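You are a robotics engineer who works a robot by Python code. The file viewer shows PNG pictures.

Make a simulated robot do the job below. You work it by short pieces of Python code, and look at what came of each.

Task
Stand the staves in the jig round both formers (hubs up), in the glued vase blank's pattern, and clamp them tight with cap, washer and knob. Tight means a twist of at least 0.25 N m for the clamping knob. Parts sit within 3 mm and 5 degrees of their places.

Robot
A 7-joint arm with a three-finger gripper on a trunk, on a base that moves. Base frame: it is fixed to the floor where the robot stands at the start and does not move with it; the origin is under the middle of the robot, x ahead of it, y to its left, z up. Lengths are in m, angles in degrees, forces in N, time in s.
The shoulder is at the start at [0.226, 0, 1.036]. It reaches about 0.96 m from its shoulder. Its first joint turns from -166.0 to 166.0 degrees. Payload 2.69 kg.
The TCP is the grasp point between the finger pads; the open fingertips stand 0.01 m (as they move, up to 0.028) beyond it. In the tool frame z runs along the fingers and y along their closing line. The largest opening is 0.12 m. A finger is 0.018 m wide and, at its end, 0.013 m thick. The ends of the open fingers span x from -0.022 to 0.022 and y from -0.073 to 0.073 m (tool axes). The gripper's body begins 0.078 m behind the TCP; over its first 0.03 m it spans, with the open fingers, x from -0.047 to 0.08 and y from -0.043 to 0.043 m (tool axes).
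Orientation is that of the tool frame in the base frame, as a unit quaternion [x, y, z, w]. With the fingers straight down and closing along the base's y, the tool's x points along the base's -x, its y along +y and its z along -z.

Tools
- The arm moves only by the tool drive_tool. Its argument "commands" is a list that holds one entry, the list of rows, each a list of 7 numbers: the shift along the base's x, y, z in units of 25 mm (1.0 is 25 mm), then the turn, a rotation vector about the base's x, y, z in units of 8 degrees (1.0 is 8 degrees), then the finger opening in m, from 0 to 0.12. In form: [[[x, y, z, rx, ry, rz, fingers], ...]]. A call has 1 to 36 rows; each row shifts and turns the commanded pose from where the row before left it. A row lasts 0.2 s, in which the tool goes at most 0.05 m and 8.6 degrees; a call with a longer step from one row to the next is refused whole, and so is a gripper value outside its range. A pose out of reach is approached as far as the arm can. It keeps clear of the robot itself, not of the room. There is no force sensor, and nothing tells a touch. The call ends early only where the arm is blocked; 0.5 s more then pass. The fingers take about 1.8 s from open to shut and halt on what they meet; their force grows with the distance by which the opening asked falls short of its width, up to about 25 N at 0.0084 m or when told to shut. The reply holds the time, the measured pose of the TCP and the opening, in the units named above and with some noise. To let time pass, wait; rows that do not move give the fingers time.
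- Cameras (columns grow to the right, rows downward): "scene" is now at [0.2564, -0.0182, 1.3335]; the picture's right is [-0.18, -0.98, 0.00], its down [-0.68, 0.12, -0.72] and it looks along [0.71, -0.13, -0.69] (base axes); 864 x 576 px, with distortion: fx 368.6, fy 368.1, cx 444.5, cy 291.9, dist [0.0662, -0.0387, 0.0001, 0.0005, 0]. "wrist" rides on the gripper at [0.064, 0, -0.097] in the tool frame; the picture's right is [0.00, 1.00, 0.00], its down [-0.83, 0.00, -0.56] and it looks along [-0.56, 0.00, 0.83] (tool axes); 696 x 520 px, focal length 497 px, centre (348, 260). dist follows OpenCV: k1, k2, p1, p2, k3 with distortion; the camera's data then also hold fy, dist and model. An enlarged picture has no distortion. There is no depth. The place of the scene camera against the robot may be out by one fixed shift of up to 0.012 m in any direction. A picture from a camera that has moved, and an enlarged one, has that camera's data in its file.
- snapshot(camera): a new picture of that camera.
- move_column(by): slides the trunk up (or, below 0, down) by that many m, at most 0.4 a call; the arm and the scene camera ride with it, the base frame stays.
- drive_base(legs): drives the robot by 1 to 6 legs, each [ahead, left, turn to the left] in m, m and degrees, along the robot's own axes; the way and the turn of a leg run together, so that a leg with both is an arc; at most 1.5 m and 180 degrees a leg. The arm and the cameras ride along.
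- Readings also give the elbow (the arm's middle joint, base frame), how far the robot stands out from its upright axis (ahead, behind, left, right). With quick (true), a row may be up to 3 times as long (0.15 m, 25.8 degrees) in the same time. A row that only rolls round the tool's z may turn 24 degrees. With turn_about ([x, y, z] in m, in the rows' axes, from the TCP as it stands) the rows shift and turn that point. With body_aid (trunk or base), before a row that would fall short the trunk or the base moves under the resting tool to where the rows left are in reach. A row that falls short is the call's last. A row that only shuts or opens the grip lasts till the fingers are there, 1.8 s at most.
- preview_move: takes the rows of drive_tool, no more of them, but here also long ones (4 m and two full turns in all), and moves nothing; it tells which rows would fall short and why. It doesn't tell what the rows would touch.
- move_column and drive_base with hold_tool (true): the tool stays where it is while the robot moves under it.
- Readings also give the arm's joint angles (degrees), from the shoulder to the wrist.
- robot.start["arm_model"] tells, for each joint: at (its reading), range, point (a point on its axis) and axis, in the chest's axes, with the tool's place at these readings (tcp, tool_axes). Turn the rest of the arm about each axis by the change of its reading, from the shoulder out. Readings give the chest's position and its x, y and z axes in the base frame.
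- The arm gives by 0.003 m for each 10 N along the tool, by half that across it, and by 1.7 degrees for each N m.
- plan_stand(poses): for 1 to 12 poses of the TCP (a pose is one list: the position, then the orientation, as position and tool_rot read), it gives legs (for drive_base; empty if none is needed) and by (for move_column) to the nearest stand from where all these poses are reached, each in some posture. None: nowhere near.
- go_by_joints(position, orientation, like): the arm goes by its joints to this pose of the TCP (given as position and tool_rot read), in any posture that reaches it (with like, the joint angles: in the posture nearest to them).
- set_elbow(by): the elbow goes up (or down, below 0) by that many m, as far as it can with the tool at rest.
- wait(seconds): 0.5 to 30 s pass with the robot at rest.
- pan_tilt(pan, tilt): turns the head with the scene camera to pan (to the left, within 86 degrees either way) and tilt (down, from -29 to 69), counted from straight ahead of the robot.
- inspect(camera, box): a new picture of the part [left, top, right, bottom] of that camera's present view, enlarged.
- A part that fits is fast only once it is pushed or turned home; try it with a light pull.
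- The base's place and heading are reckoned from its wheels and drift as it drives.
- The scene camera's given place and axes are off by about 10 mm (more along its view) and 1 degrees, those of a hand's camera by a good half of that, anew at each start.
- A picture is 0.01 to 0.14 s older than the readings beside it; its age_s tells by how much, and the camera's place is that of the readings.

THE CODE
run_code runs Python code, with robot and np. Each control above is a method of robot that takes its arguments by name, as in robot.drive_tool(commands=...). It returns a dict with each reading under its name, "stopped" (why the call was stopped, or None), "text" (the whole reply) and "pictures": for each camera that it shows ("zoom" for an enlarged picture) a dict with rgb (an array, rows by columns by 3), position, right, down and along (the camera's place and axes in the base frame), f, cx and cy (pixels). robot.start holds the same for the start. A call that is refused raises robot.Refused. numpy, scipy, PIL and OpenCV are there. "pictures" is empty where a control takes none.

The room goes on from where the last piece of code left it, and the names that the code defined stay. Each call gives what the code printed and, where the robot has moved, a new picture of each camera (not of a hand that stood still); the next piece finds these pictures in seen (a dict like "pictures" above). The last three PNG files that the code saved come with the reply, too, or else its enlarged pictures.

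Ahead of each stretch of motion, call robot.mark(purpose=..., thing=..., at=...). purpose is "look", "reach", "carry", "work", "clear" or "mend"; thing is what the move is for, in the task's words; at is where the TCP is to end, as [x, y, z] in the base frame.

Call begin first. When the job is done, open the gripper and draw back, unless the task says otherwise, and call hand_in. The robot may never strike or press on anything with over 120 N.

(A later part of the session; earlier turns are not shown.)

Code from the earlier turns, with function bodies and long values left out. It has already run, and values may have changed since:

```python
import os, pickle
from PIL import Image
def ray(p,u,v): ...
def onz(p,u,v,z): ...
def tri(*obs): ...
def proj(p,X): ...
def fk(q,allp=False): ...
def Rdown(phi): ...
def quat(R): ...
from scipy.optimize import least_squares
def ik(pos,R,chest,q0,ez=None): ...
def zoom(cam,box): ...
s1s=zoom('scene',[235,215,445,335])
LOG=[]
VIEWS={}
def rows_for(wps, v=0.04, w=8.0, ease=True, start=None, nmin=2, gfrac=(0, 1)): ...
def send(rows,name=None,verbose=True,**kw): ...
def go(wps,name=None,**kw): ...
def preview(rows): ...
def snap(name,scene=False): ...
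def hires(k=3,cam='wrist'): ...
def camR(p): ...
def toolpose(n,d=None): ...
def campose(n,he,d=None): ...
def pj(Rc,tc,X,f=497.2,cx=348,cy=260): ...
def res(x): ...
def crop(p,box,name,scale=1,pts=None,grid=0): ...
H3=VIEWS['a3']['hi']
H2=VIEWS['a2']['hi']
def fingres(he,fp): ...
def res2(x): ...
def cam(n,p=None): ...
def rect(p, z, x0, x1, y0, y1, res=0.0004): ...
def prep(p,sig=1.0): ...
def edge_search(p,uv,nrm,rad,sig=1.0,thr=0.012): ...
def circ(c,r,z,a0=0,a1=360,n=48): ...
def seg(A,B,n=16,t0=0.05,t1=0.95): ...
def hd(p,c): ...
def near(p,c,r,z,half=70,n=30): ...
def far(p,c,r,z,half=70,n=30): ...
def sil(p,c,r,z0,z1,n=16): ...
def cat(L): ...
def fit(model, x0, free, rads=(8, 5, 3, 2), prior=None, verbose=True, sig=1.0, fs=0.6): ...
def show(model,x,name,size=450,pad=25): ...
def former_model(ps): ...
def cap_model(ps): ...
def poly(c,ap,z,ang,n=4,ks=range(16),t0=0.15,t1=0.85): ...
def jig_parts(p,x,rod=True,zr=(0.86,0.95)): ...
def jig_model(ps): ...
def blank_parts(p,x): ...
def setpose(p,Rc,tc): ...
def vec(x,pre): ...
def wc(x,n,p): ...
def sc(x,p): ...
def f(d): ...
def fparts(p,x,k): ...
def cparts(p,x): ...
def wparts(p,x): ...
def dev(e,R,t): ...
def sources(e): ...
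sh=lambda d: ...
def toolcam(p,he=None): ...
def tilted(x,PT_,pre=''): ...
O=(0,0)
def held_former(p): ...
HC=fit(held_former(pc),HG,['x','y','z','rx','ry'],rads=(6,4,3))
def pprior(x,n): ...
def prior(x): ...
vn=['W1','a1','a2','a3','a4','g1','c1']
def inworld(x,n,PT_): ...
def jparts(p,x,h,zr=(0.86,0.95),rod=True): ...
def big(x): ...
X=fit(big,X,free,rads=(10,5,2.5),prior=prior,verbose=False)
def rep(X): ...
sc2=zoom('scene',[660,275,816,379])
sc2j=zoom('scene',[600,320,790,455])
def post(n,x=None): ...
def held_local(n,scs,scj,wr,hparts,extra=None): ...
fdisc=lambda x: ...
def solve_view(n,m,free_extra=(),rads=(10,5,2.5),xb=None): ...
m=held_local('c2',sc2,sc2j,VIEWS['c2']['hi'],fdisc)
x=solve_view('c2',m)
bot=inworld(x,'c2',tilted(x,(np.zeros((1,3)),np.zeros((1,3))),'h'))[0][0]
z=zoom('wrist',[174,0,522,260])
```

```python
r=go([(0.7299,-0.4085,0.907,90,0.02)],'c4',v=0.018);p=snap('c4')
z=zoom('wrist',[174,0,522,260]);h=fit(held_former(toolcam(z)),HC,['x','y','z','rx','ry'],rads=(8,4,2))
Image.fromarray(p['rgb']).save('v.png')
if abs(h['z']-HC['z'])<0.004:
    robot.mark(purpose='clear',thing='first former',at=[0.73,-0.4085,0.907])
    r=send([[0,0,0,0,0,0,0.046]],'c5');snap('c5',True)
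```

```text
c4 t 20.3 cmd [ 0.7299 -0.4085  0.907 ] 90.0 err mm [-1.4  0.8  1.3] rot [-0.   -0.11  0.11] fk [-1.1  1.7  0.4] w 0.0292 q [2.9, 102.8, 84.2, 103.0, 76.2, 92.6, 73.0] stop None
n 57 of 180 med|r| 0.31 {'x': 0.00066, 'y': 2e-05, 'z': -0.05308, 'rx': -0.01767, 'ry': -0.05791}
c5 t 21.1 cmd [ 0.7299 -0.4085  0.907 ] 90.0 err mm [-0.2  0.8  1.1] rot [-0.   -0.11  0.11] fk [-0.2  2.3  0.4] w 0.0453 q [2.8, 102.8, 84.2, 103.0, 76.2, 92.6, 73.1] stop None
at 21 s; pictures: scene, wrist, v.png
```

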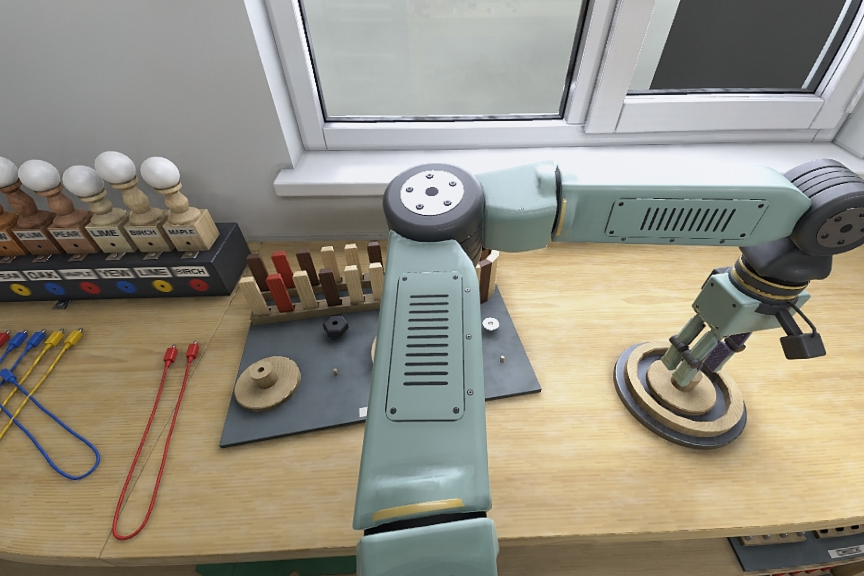

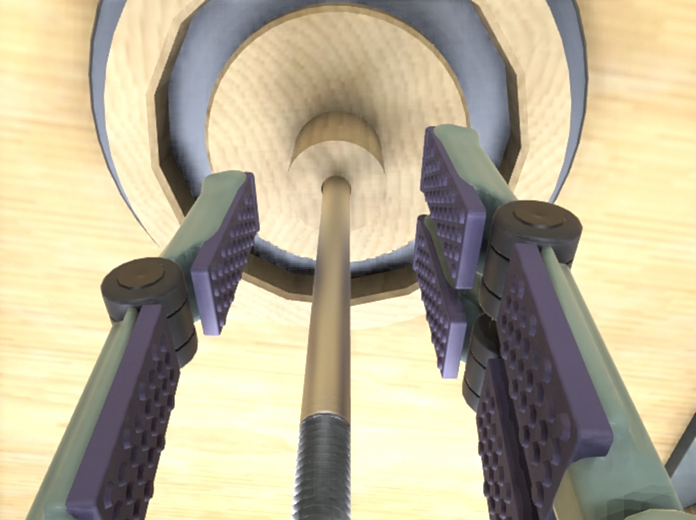

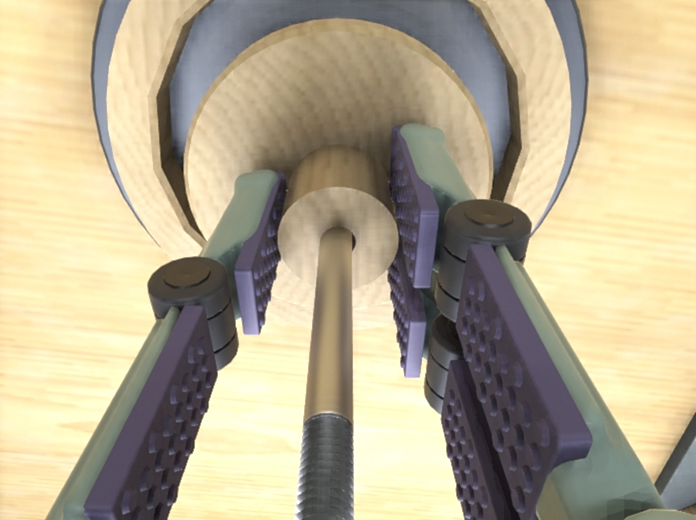

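```python
VIEWS['c5']['hi']=hires();sc5=zoom('scene',[600,320,790,455])
def ringw(x,a0,a1): return circ((x['jx'],x['jy']),x['jro'],x['jz'],a0,a1,16)
def m5(x):
    c=(x['jx'],x['jy']);p=wc(x,'c5',VIEWS['c5']['hi'])
    o=[(p,*cat([ringw(x,80,125),ringw(x,235,280),poly(c,x['jap2'],x['jz2'],x['ja'],ks=[-1,0,1,4,5,6,11,12,13]),sil(p,c,x['jrr'],.885,.95,16),circ((x['qx'],x['qy']),x['frh'],x['qz'],100,260,20),circ((x['qx'],x['qy']),x['frd']-x['fch'],x['qz']-.028,90,270,40),circ(c,x['pr'],x['pz'],85,125,12),circ(c,x['pr'],x['pz'],235,275,12)]))]
    p=sc(x,sc5);o.append((p,*cat([circ(c,x['jro'],x['jz'],42,202,40),poly(c,x['jap2'],x['jz2'],x['ja'],ks=[1,2,9,10,11]),circ(c,x['pr'],x['pz'],42,202,40)])))
    return o
X.update(qx=X['jx'],qy=X['jy'],qz=.871,pr=.085,pz=.831)
x=solve_view('c5',m5,['qx','qy','qz','pr','pz'],rads=(14,8,5,2.5));print(x['_med'],x['_in'],sh(vec(x,'c5_')),sh(post('c5')),sh(vec(x,'sc')-vec(X,'sc')),[round(x[k],4) for k in['qx','qy','qz','pr','pz']])
show(m5,x,'m.png',800)
```

```text
0.2000165644611432 0.7640845070422535 [-0.15  1.03  0.56 -0.01  0.02  0.04] [-0.37  1.11  1.17 -0.   -0.01  0.04] [ 0.21  0.31 -0.06  0.01  0.    0.01] [np.float64(0.7291), np.float64(-0.4081), np.float64(0.8717), np.float64(0.0863), np.float64(0.8291)]
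at 21 s; pictures: m.png
```

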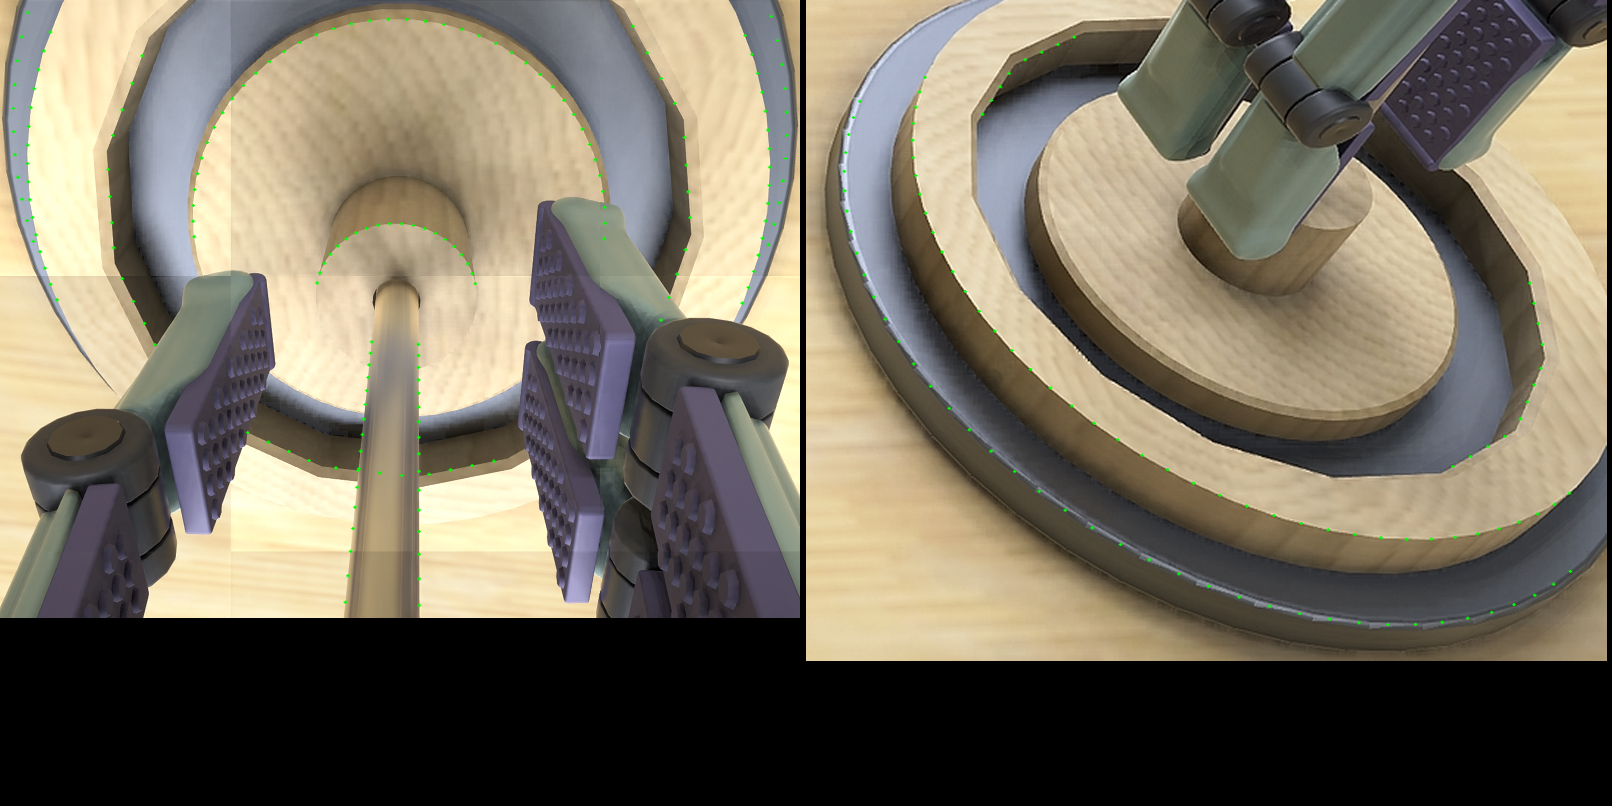

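```python
X.update(pr=x['pr'],pz=x['pz'])
robot.mark(purpose='reach',thing='second former',at=[0.846,0.199,0.878])
rows=rows_for([(0.7299,-0.4085,1.0,90,0.046),(0.735,-0.385,1.035,94,0.046),(0.79,-0.15,1.04,130,0.046),(0.84,0.12,0.98,174,0.046),(0.8463,0.1985,0.915,180,0.046),(0.8463,0.1985,0.878,180,0.042)])
print(len(rows));preview(rows)
r=send(rows,'g2');p=snap('g2')
z=zoom('wrist',[174,0,522,300]);h=fit(held_former(toolcam(z)),dict(HC,z=-.0505),['x','y','z'],rads=(14,8,4,2))
```

```text
22
every row is in reach
g2 t 26.0 cmd [0.8463 0.1985 0.878 ] 180.0 err mm [ 0.  -0.1  0.5] rot [-0.32 -0.16  0.  ] fk [-0.6  2.8 -0. ] w 0.0418 q [-85.1, 96.0, 82.0, 114.7, 81.0, 94.4, 59.4] stop None
n 142 of 180 med|r| 0.28 {'x': 0.00112, 'y': -0.00014, 'z': -0.05086}
at 26 s; pictures: scene, wrist, 153_zoom.png
```

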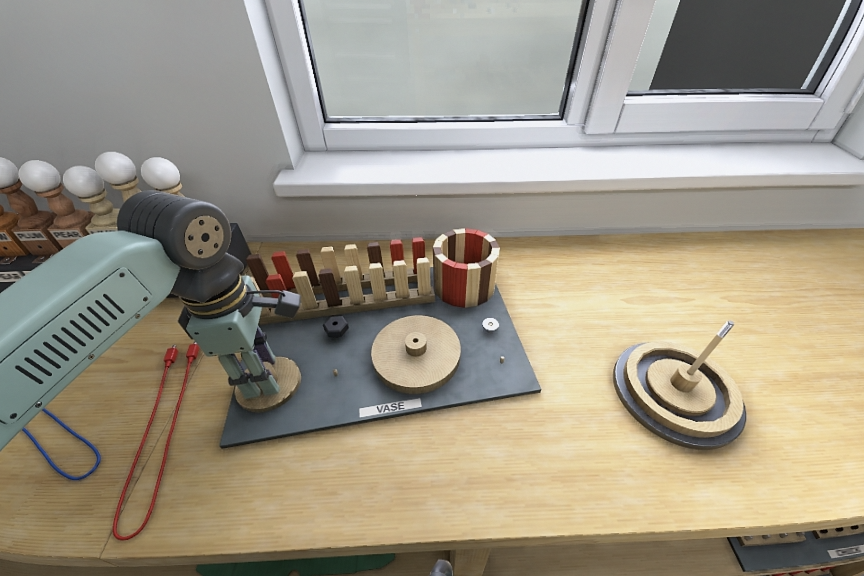

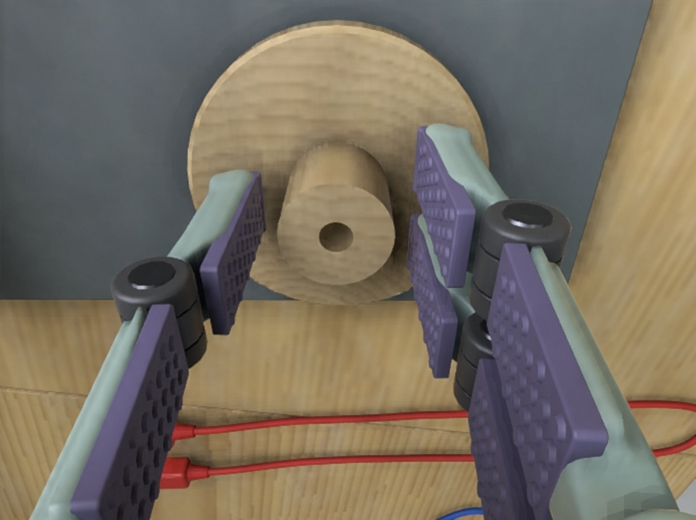

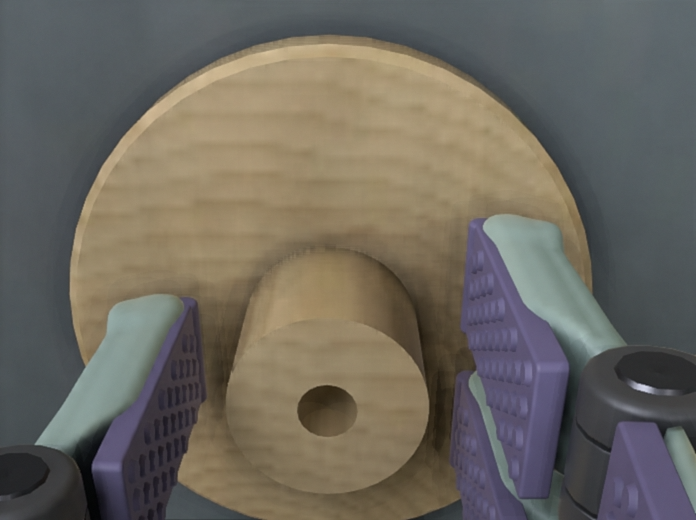

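```python
r=send([[0,0.001/0.025,0,0,0,0,0.037],[0,0,0,0,0,0,0.02]],'g3')
assert 0.026<r['gripper_width']<0.031
robot.mark(purpose='carry',thing='second former',at=[0.7296,-0.4085,0.922])
rows=rows_for([(0.8463,0.1995,0.915,180,0.02),(0.835,0.12,1.0,172,0.02),(0.78,-0.18,1.06,125,0.02),(0.735,-0.37,1.055,95,0.02),(0.7297,-0.4085,1.038,90,0.02)])
print(len(rows));r=send(rows,'d1');p=snap('d1',True);VIEWS['d1']['hi']=hires()
sd1=zoom('scene',[660,275,816,379]);sd1j=zoom('scene',[600,320,790,455])
h=fit(held_former(toolcam(VIEWS['d1']['hi'])),dict(HC,z=-.0507),['x','y','z','rx','ry'],rads=(14,8,4,2))
Image.fromarray(sd1['rgb']).save('s.png')
```

```text
g3 t 27.1 cmd [0.8463 0.1995 0.878 ] 180.0 err mm [-0.3  0.4  0.7] rot [-0.24 -0.08  0.  ] fk [-0.2  2.3  0.1] w 0.0292 q [-85.1, 96.0, 82.0, 114.6, 81.0, 94.4, 59.6] stop None
19
d1 t 31.4 cmd [ 0.7297 -0.4085  1.038 ] 90.0 err mm [-0.5 -0.8  1.1] rot [-0.23 -0.34 -0.11] fk [0.2 0.2 0.4] w 0.0292 q [4.2, 115.0, 77.3, 92.9, 64.3, 100.1, 77.9] stop None
n 125 of 180 med|r| 0.28 {'x': -0.0, 'y': 0.00038, 'z': -0.05076, 'rx': 0.00165, 'ry': -0.00405}
at 31 s; pictures: scene, wrist, s.png
```

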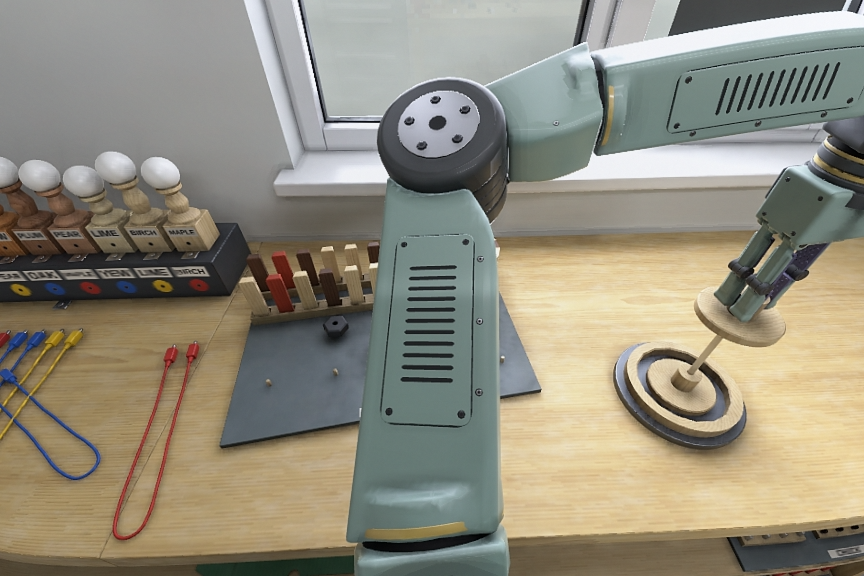

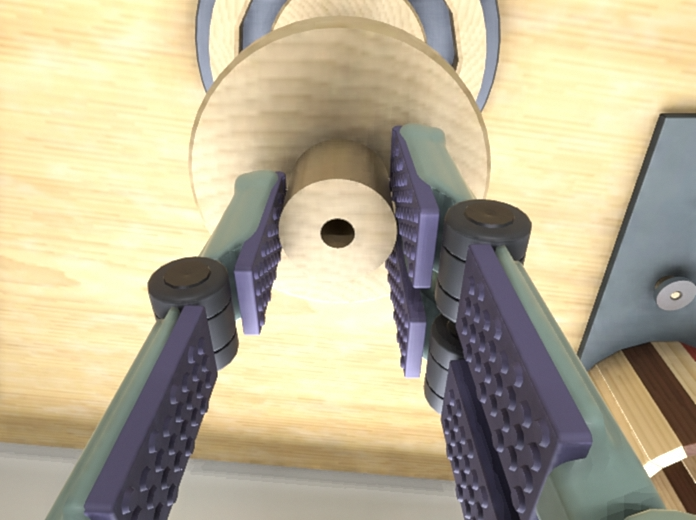

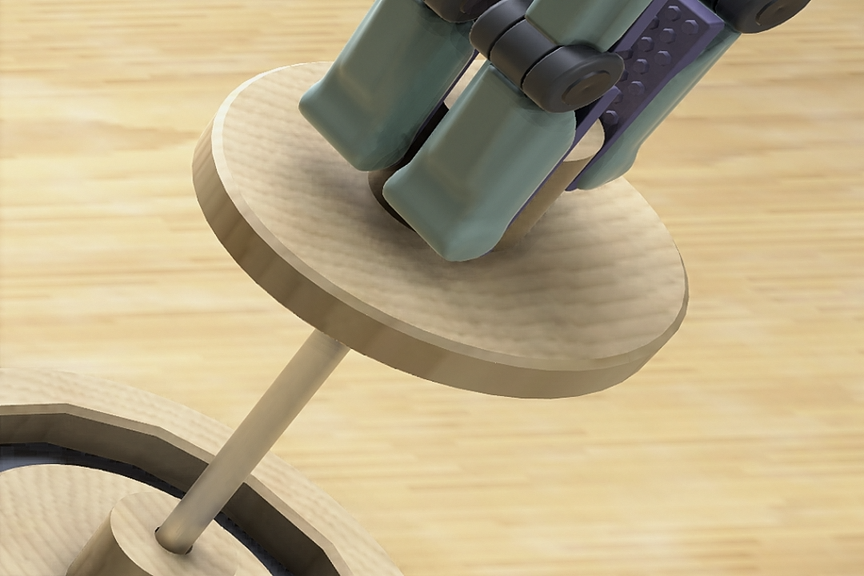

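```python
def held_local(n,scs,scj,wr,hparts,zr=(.89,.94),ring=True):
    def m(x):
        o=[];c=(x['jx'],x['jy'])
        hf=lambda L:inworld(x,n,tilted(x,cat(L),'h'))
        p=sc(x,scj);o.append((p,*jparts(p,x,122,(zr[0],zr[1]))))
        p=sc(x,scs);o.append((p,*cat([hf(hparts(x)),sil(p,c,x['jrr'],*zr,14)])))
        p=wc(x,n,wr);o.append((p,*cat([wparts(p,x),circ(c,x['jro'],x['jz'],85,125,14),circ(c,x['jro'],x['jz'],235,275,14)])))
        return o
    return m
X.update(hx=h['x']+0.0002,hy=h['y'],hz=h['z'],hrx=h['rx'],hry=h['ry']-0.003)
m=held_local('d1',sd1,sd1j,VIEWS['d1']['hi'],fdisc)
x=solve_view('d1',m,rads=(14,8,5,2.5));print(x['_med'],x['_in'],sh(vec(x,'d1_')),sh(post('d1')),sh(vec(x,'sc')-vec(X,'sc')))
bot=inworld(x,'d1',tilted(x,(np.zeros((1,3)),np.zeros((1,3))),'h'))[0][0];print('bore - rod tip mm',(bot-[x['jx'],x['jy'],x['rtz']])*1000)
show(m,x,'m.png',500)
```

```text
0.11493365552693778 0.9182389937106918 [-0.15 -1.5   0.68 -0.12 -0.32 -0.13] [-0.56 -1.13  0.63 -0.16 -0.29 -0.16] [ 0.2   0.35 -0.05 -0.01 -0.01  0.01]
bore - rod tip mm [ 0.7694 -1.7726  7.0534]
at 31 s; pictures: m.png
```

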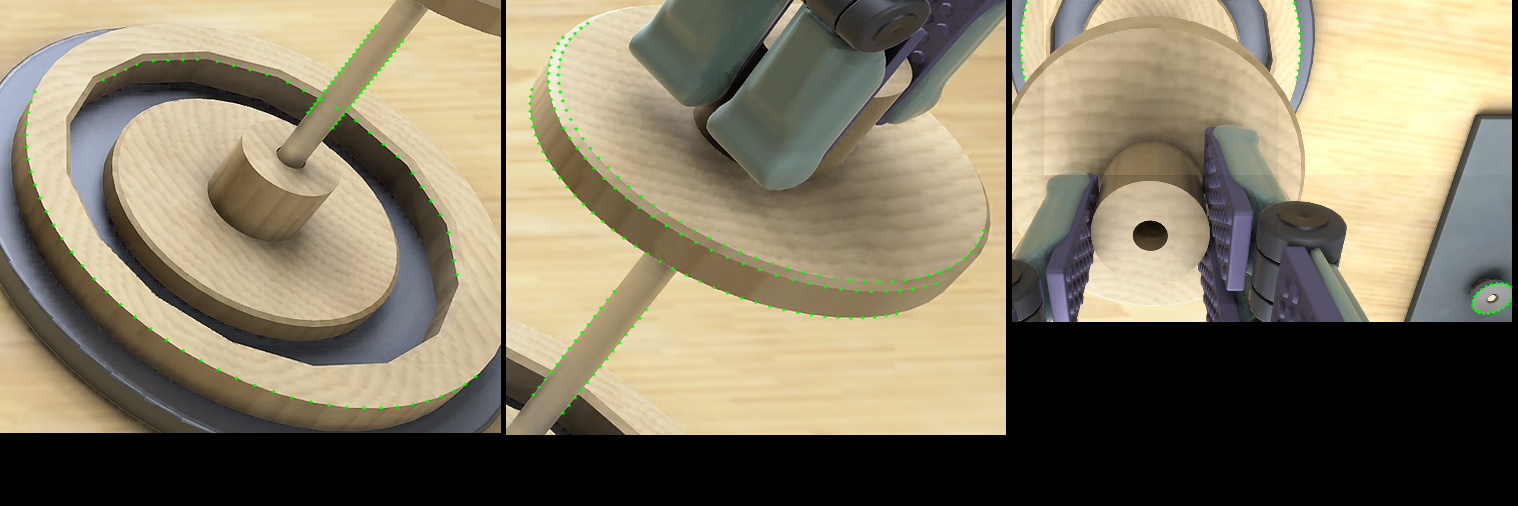

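```python
def check_held(n,hparts,box=[660,275,816,379],zr=(.89,.94),rads=(14,8,5,2.5)):
    snap(n);VIEWS[n]['hi']=hires();a=zoom('scene',box);b=zoom('scene',[600,320,790,455])
    m=held_local(n,a,b,VIEWS[n]['hi'],hparts,zr);x=solve_view(n,m,rads=rads)
    bot=inworld(x,n,tilted(x,(np.zeros((1,3)),np.zeros((1,3))),'h'))[0][0];off=bot-[x['jx'],x['jy'],x['rtz']]
    print(round(x['_med'],2),round(x['_in'],2),sh(vec(x,n+'_')),sh(post(n)),'bore - rod tip mm',off*1000);show(m,x,'m.png',400);return off
r=go([(0.7293,-0.4076,1.0335,90,0.02)],'d2',v=0.002)
off=check_held('d2',fdisc)
```

```text
d2 t 32.4 cmd [ 0.7293 -0.4076  1.0335] 90.0 err mm [ 0.4 -0.4  1. ] rot [-0.11 -0.23  0.  ] fk [0.6 1.6 1.2] w 0.0292 q [3.7, 114.7, 77.3, 93.7, 64.4, 99.8, 77.6] stop None
0.13 0.93 [ 0.81  0.09  0.98 -0.11 -0.21 -0.01] [ 0.38 -0.06  1.1  -0.14 -0.2  -0.09] bore - rod tip mm [1.2338 0.7297 2.8509]
at 32 s; pictures: scene, wrist, m.png
```

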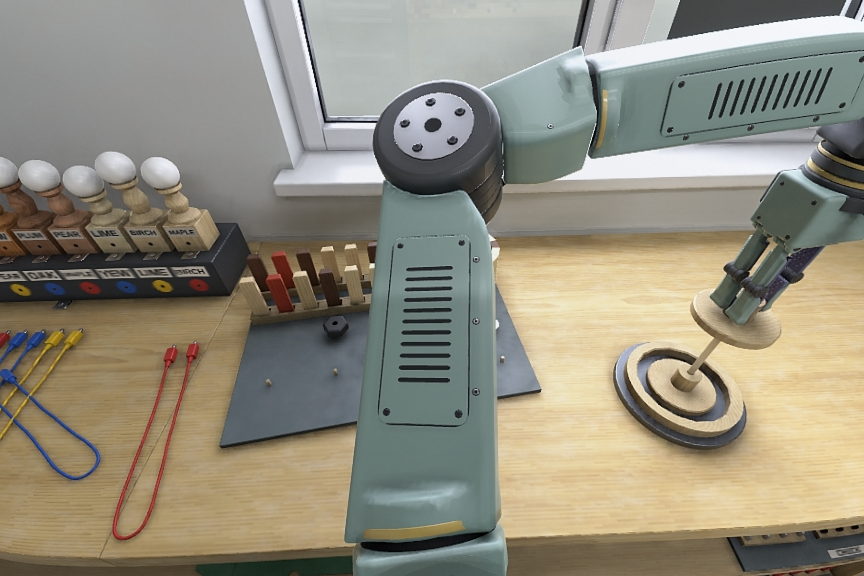

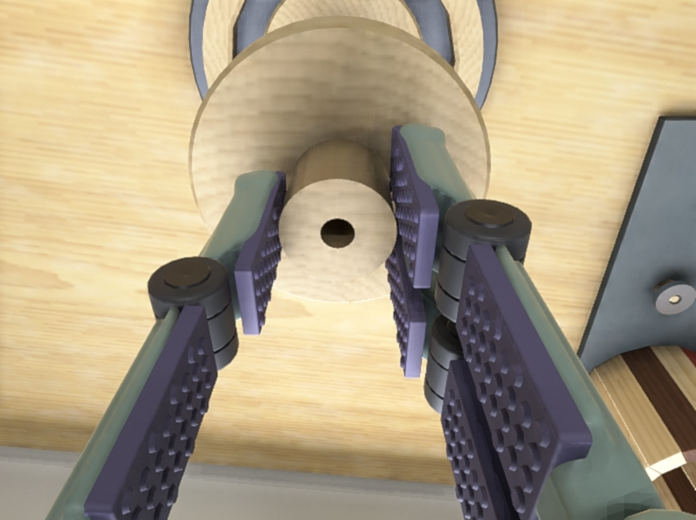

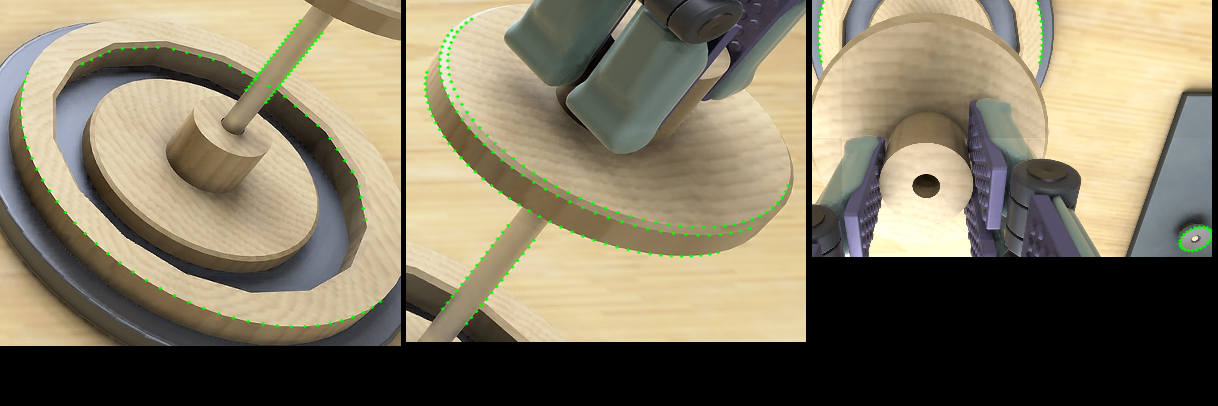

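```python
r=go([(0.7285,-0.4085,1.0325,90,0.02),(0.7286,-0.4086,1.028,90,0.02),(0.7289,-0.4088,1.021,90,0.02)],'d3',v=0.003);snap('d3')
z=zoom('wrist',[174,0,522,300]);h2=fit(held_former(toolcam(z)),h,['x','y','z','rx','ry'],rads=(10,6,3))
ok=abs(h2['z']-h['z'])<0.001;print(ok)
if ok:
    r=go([(0.7293,-0.4089,0.97,90,0.02),(0.7293,-0.4089,0.924,90,0.02)],'d4',v=0.014);snap('d4')
    z=zoom('wrist',[174,0,522,300]);h3=fit(held_former(toolcam(z)),h,['x','y','z'],rads=(24,14,8,3))
```

```text
d3 t 33.8 cmd [ 0.7289 -0.4088  1.021 ] 90.0 err mm [-0.7  1.5  1.8] rot [-0.11 -0.23  0.  ] fk [-0.1  2.5  1.9] w 0.0292 q [3.5, 113.9, 78.0, 95.0, 65.1, 98.7, 77.0] stop None
n 135 of 180 med|r| 0.26 {'x': -1e-05, 'y': 0.00038, 'z': -0.0508, 'rx': 0.00195, 'ry': -0.00392}
True
d4 t 35.8 cmd [ 0.7293 -0.4089  0.924 ] 90.0 err mm [-1.7  0.6  0.9] rot [ 0.    0.11 -0.11] fk [-0.2  2.8  0.5] w 0.0292 q [2.6, 107.0, 85.2, 102.3, 72.4, 90.8, 74.3] stop None
n 130 of 180 med|r| 0.25 {'x': 2e-05, 'y': 0.00036, 'z': -0.04321}
at 36 s; pictures: scene, wrist, 189_zoom.png, 192_zoom.png
```

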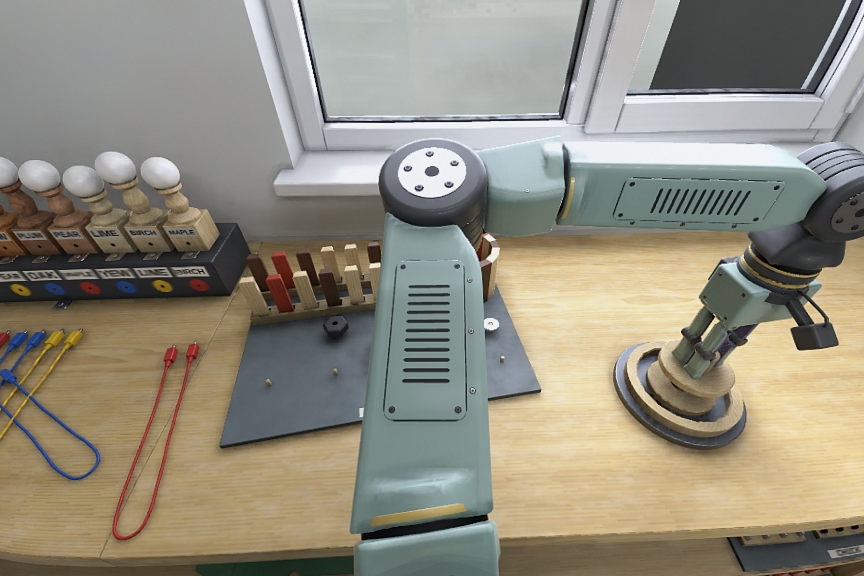

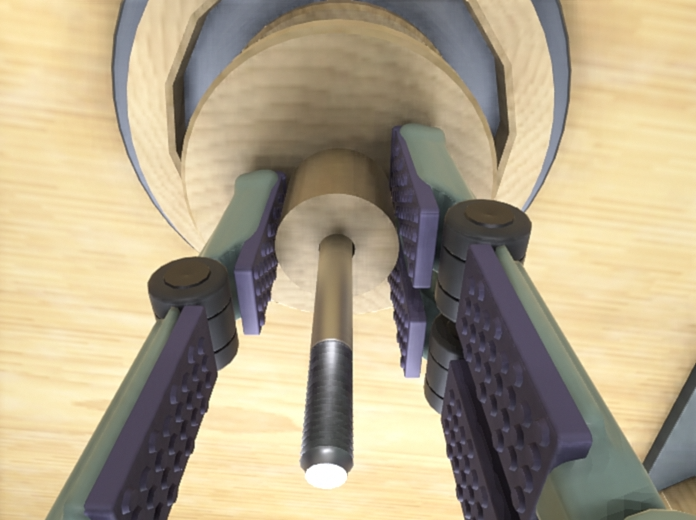

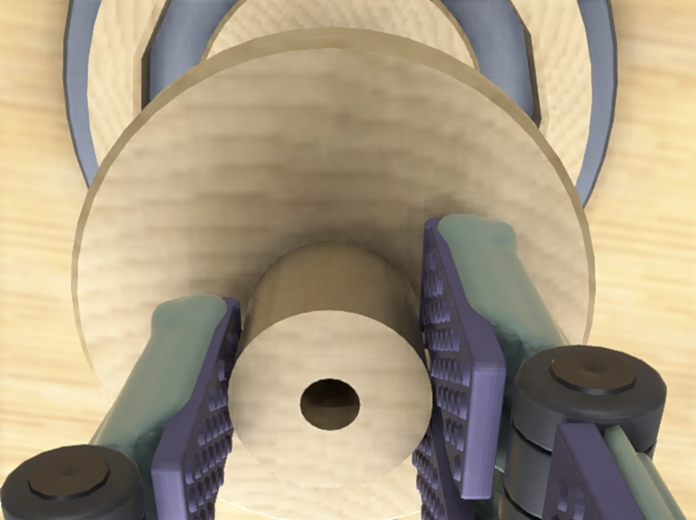

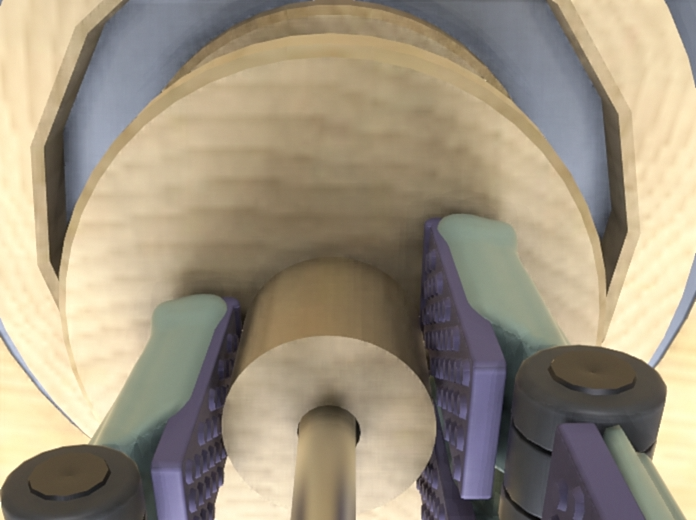

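```python
r=go([(0.7293,-0.4089,0.9148,90,0.02)],None,v=0.005)
robot.mark(purpose='clear',thing='second former',at=[0.7293,-0.4089,1.02])
r=send([[0,0,0,0,0,0,0.042]],'d5');snap('d5',True);VIEWS['d5']['hi']=hires();sd5=zoom('scene',[600,320,790,455])
def m5(x,n='d5'):
    c=(x['jx'],x['jy']);p=wc(x,n,VIEWS[n]['hi'])
    o=[(p,*cat([ringw(x,80,115),ringw(x,245,280),poly(c,x['jap2'],x['jz2'],x['ja'],ks=[5,6,11,12]),sil(p,c,x['jrr'],.92,.95,16),circ(c,x['rtr'],x['rtz'],n=20),circ((x['qx'],x['qy']),x['frh'],x['qz'],n=40),circ((x['qx'],x['qy']),x['frd']-x['fch'],x['qz']-.028,90,270,40),circ(c,x['pr'],x['pz'],85,125,12),circ(c,x['pr'],x['pz'],235,275,12)]))]
    p=sc(x,sd5);o.append((p,*cat([circ(c,x['jro'],x['jz'],42,202,40),poly(c,x['jap2'],x['jz2'],x['ja'],ks=[1,2,9,10,11]),circ(c,x['pr'],x['pz'],42,202,40)])))
    return o
X.update(qz=.9117)
x=solve_view('d5',m5,['qx','qy','qz'],rads=(14,8,5,2.5));print(x['_med'],x['_in'],sh(vec(x,'d5_')),sh(post('d5')),sh(vec(x,'sc')-vec(X,'sc')),[round(x[k],4) for k in['qx','qy','qz']])
show(m5,x,'m.png',700)
```

```text
None t 36.8 cmd [ 0.7293 -0.4089  0.9148] 90.0 err mm [0.6 0.3 0.9] rot [ 0.    0.11 -0.11] fk [0.6 2.7 0.8] w 0.0292 q [2.6, 106.4, 86.0, 102.6, 73.1, 90.1, 74.1] stop None
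d5 t 37.3 cmd [ 0.7293 -0.4089  0.9148] 90.0 err mm [0.6 0.3 0.8] rot [ 0.    0.11 -0.11] fk [0.  2.9 0.6] w 0.0425 q [2.6, 106.4, 86.0, 102.7, 73.1, 90.1, 74.1] stop None
0.18562459029368072 0.6743421052631579 [ 0.1   0.87  0.84 -0.1   0.09 -0.09] [ 0.16  0.88  0.79 -0.07  0.08 -0.1 ] [ 0.2   0.25  0.22  0.   -0.    0.01] [np.float64(0.7294), np.float64(-0.4078), np.float64(0.9118)]
at 37 s; pictures: scene, wrist, m.png
```

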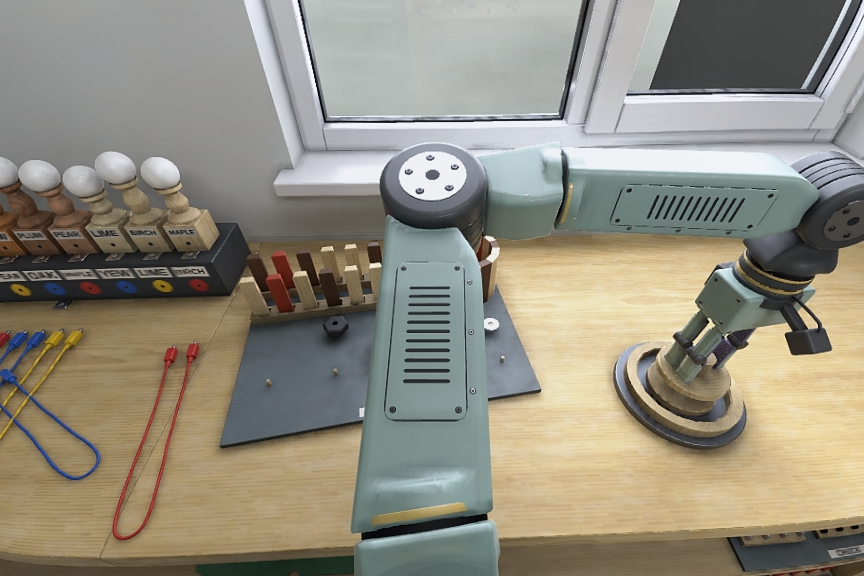

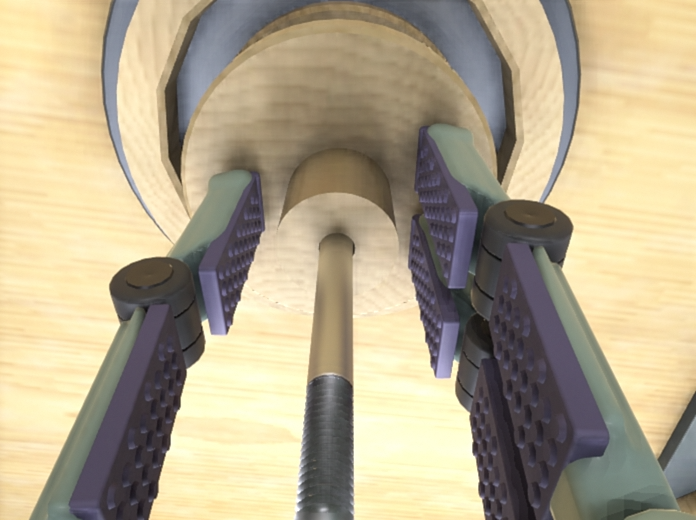

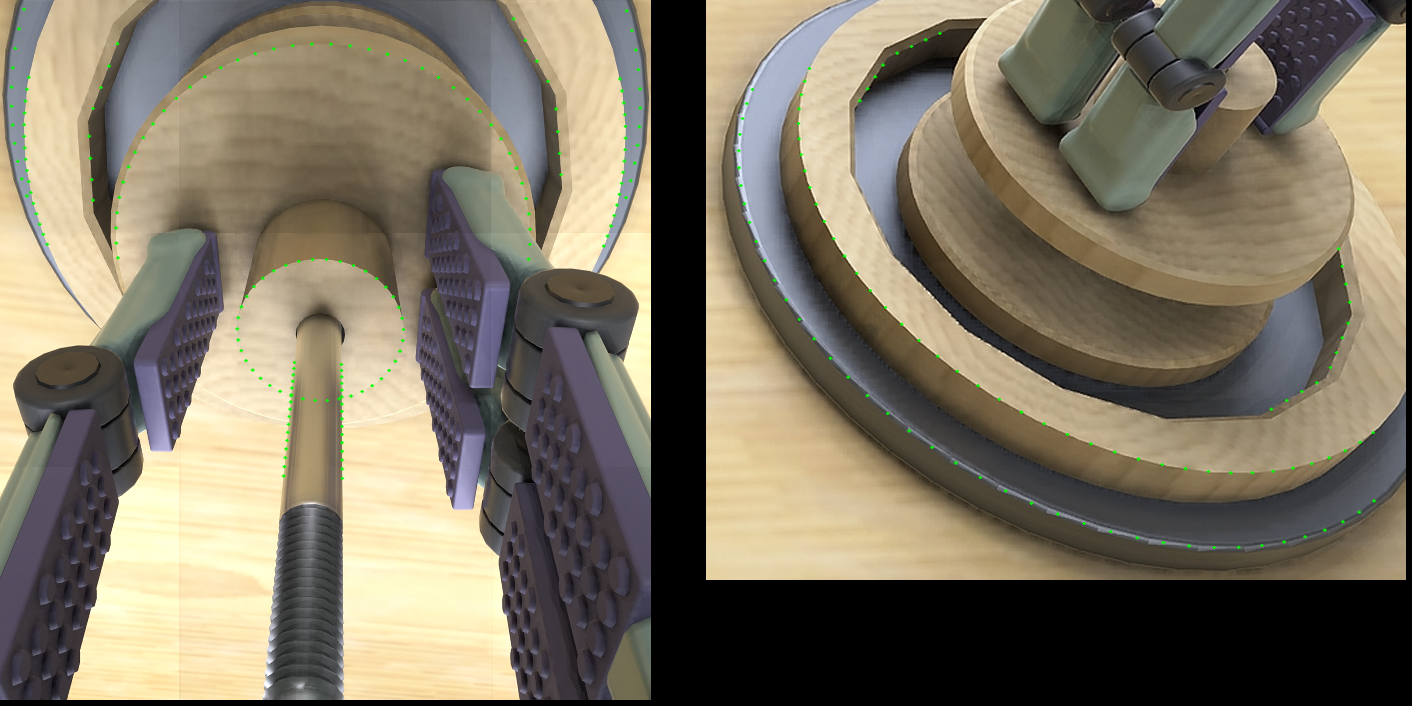

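```python
pickle.dump((VIEWS,LOG,X),open('state.pkl','wb'))
crop(H2,[520,990,1300,1560],'a.png',1.3);crop(H3,[0,750,760,1560],'b.png',1.1)
P2=wc(X,'a2',H2);P3=wc(X,'a3',H3);PS=sc(X,s1s)
Image.fromarray(np.vstack([rect(p,0.9216,0.97,1.10,-0.10,0.26,0.00025) for p in (P2,PS)])).save('r.png')
```

```text
at 37 s; pictures: a.png, b.png, r.png
```

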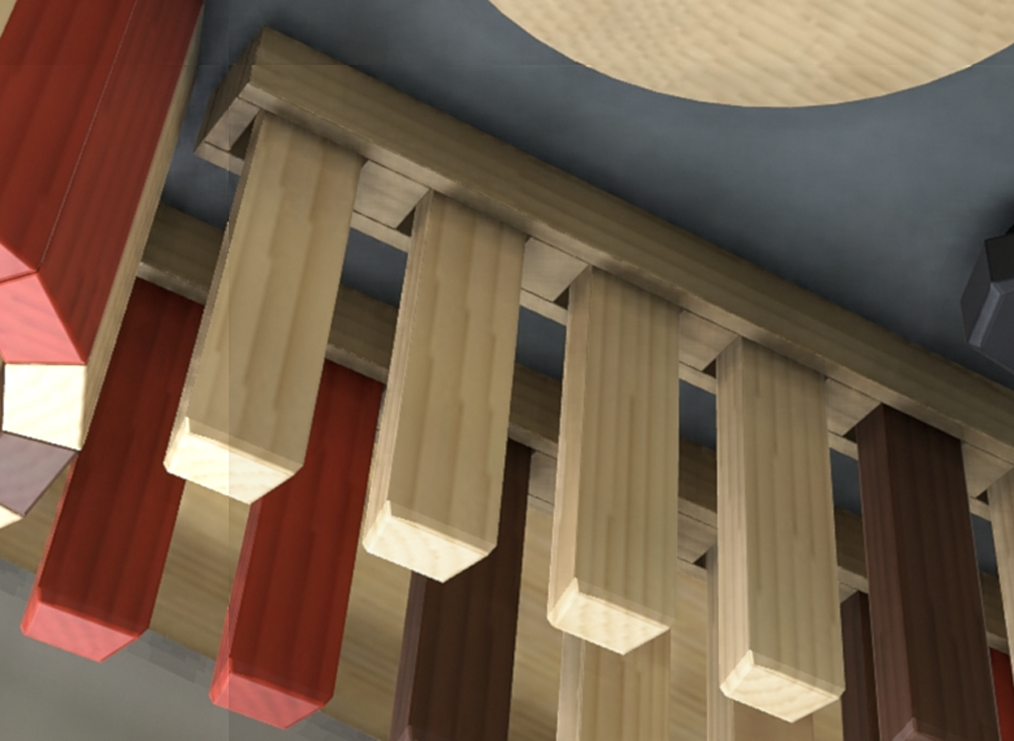

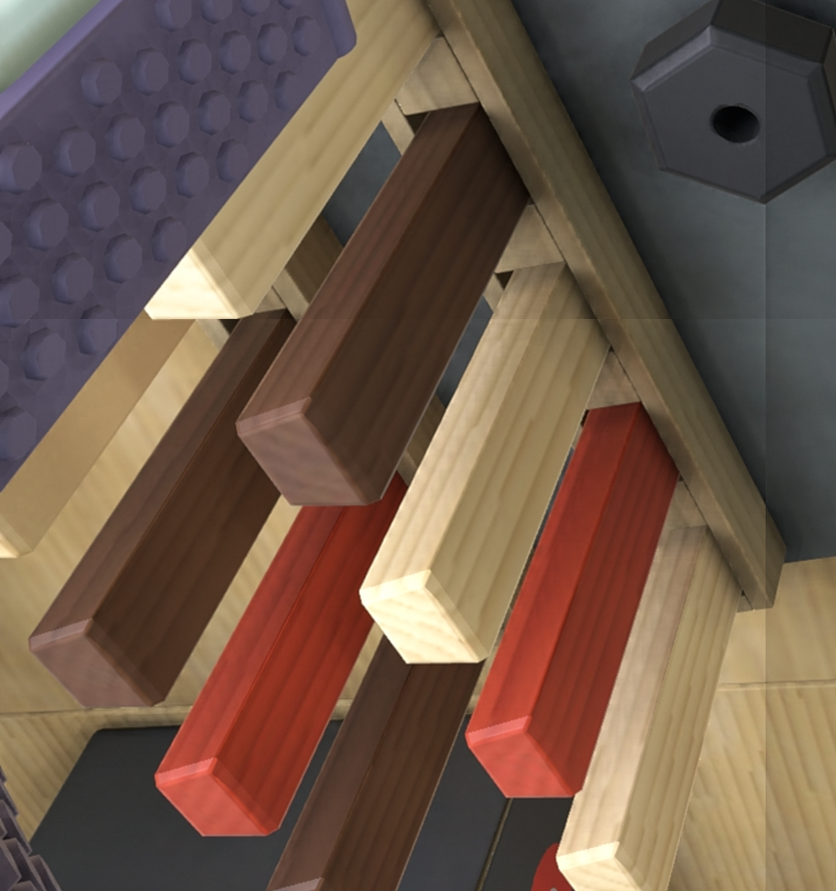

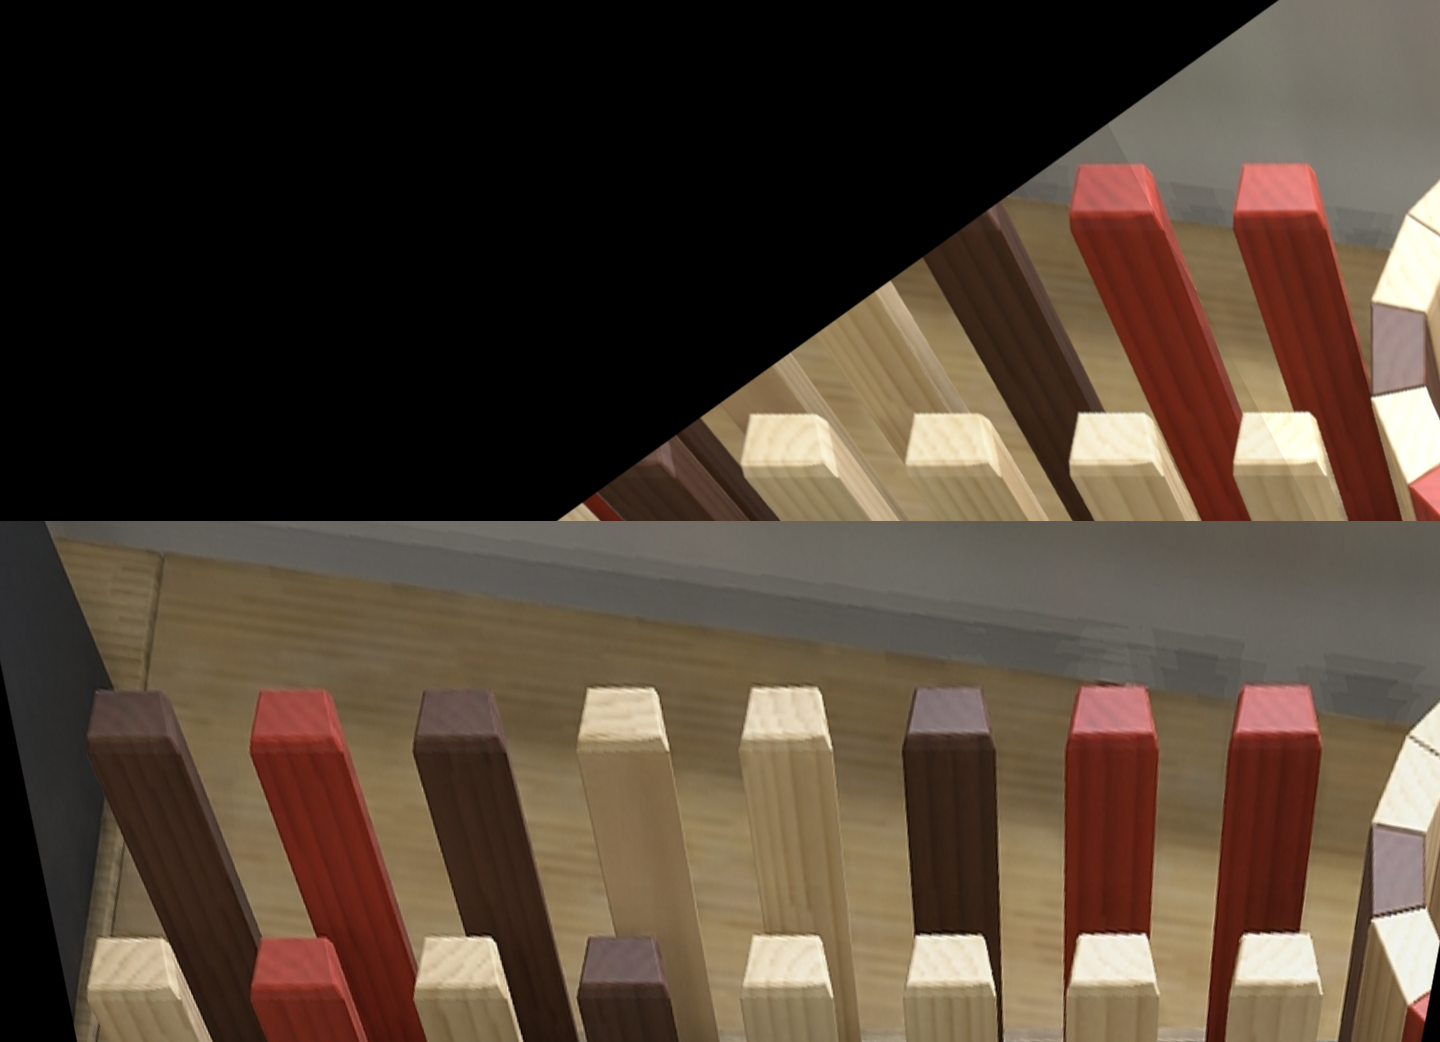

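```python
def stave_corners(c,phi,wo,wi,t,inset=0):
    a=np.radians(phi);n=np.array([np.cos(a),np.sin(a)]);s=np.array([-n[1],n[0]]);c=np.array(c[:2]);k=(wo-wi)/2/t;e=inset*np.hypot(1,k)
    ho=wo/2-e-inset*k;hi=wi/2-e+inset*k;tt=t/2-inset
    return np.array([c+n*tt-s*ho,c+n*tt+s*ho,c-n*tt+s*hi,c-n*tt-s*hi])
def stave_parts(cp,c,phi,x,zt,zr=(0.006,0.04),top=True,nv=8,faces=None):
    # cp: camera position used for visibility (held fixed)
    K=stave_corners(c,phi,x['wo'],x['wi'],x['st']);T=stave_corners(c,phi,x['wo'],x['wi'],x['st'],x['sch']);L=[]
    for i in range(4):
        if faces[i] or faces[i-1]: L.append(seg([*K[i],zt-zr[0]],[*K[i],zt-zr[1]],nv))
        if top: L.append(seg([*T[i],zt],[*T[(i+1)%4],zt],4,.2,.8) if not faces[i] else seg([*K[i],zt-x['sch']],[*K[(i+1)%4],zt-x['sch']],4,.2,.8))
    return cat(L)
def vis_faces(cp,c,phi):
    K=stave_corners(c,phi,.0228,.0175,.0135);o=[]
    for i in range(4):
        d=K[(i+1)%4]-K[i];n=np.array([d[1],-d[0]]);v=np.array(cp[:2])-K[i];o.append(bool(n@v/np.linalg.norm(n)/np.linalg.norm(v)>0.03))
    return o
def gridpos(x,row,i): return np.array([x['sxF' if row=='F' else 'sxB']+x['sk']*(i-3.5),x['sy']-x['sp']*(i-3.5)])
G=dict(sxF=.9905,sxB=1.0528,sy=.0835,sp=.0408,sk=0,wo=.0228,wi=.0175,st=.0135,sch=.001,szt=.9216,sa=180.)
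LS=[(P2,[('F',i) for i in(4,5,6,7)]+[('B',6),('B',7)]),(P3,[('F',3),('F',2),('F',1),('B',2),('B',1)]),(PS,[(r_,i) for r_ in'FB' for i in range(8)])]
FV={(j,k):vis_faces(p['position'],gridpos(G,*k),180) for j,(p,L) in enumerate(LS) for k in L}
def gm(x): return [(p,*cat([stave_parts(None,gridpos(x,*k),x['sa'],x,x['szt'],(0.005,0.03),faces=FV[j,k]) for k in L])) for j,(p,L) in enumerate(LS)]
G=fit(gm,G,list(G),rads=(8,4,2.5))
show(lambda x:gm(x)[:2],G,'m.png',750)
```

```text
n 760 of 1000 med|r| 0.3 {'sxF': 0.9897, 'sxB': 1.05138, 'sy': 0.08419, 'sp': 0.04094, 'sk': 0.0002, 'wo': 0.02365, 'wi': 0.01813, 'st': 0.01368, 'sch': 0.00108, 'szt': 0.92235, 'sa': 179.61917}
at 37 s; pictures: m.png
```

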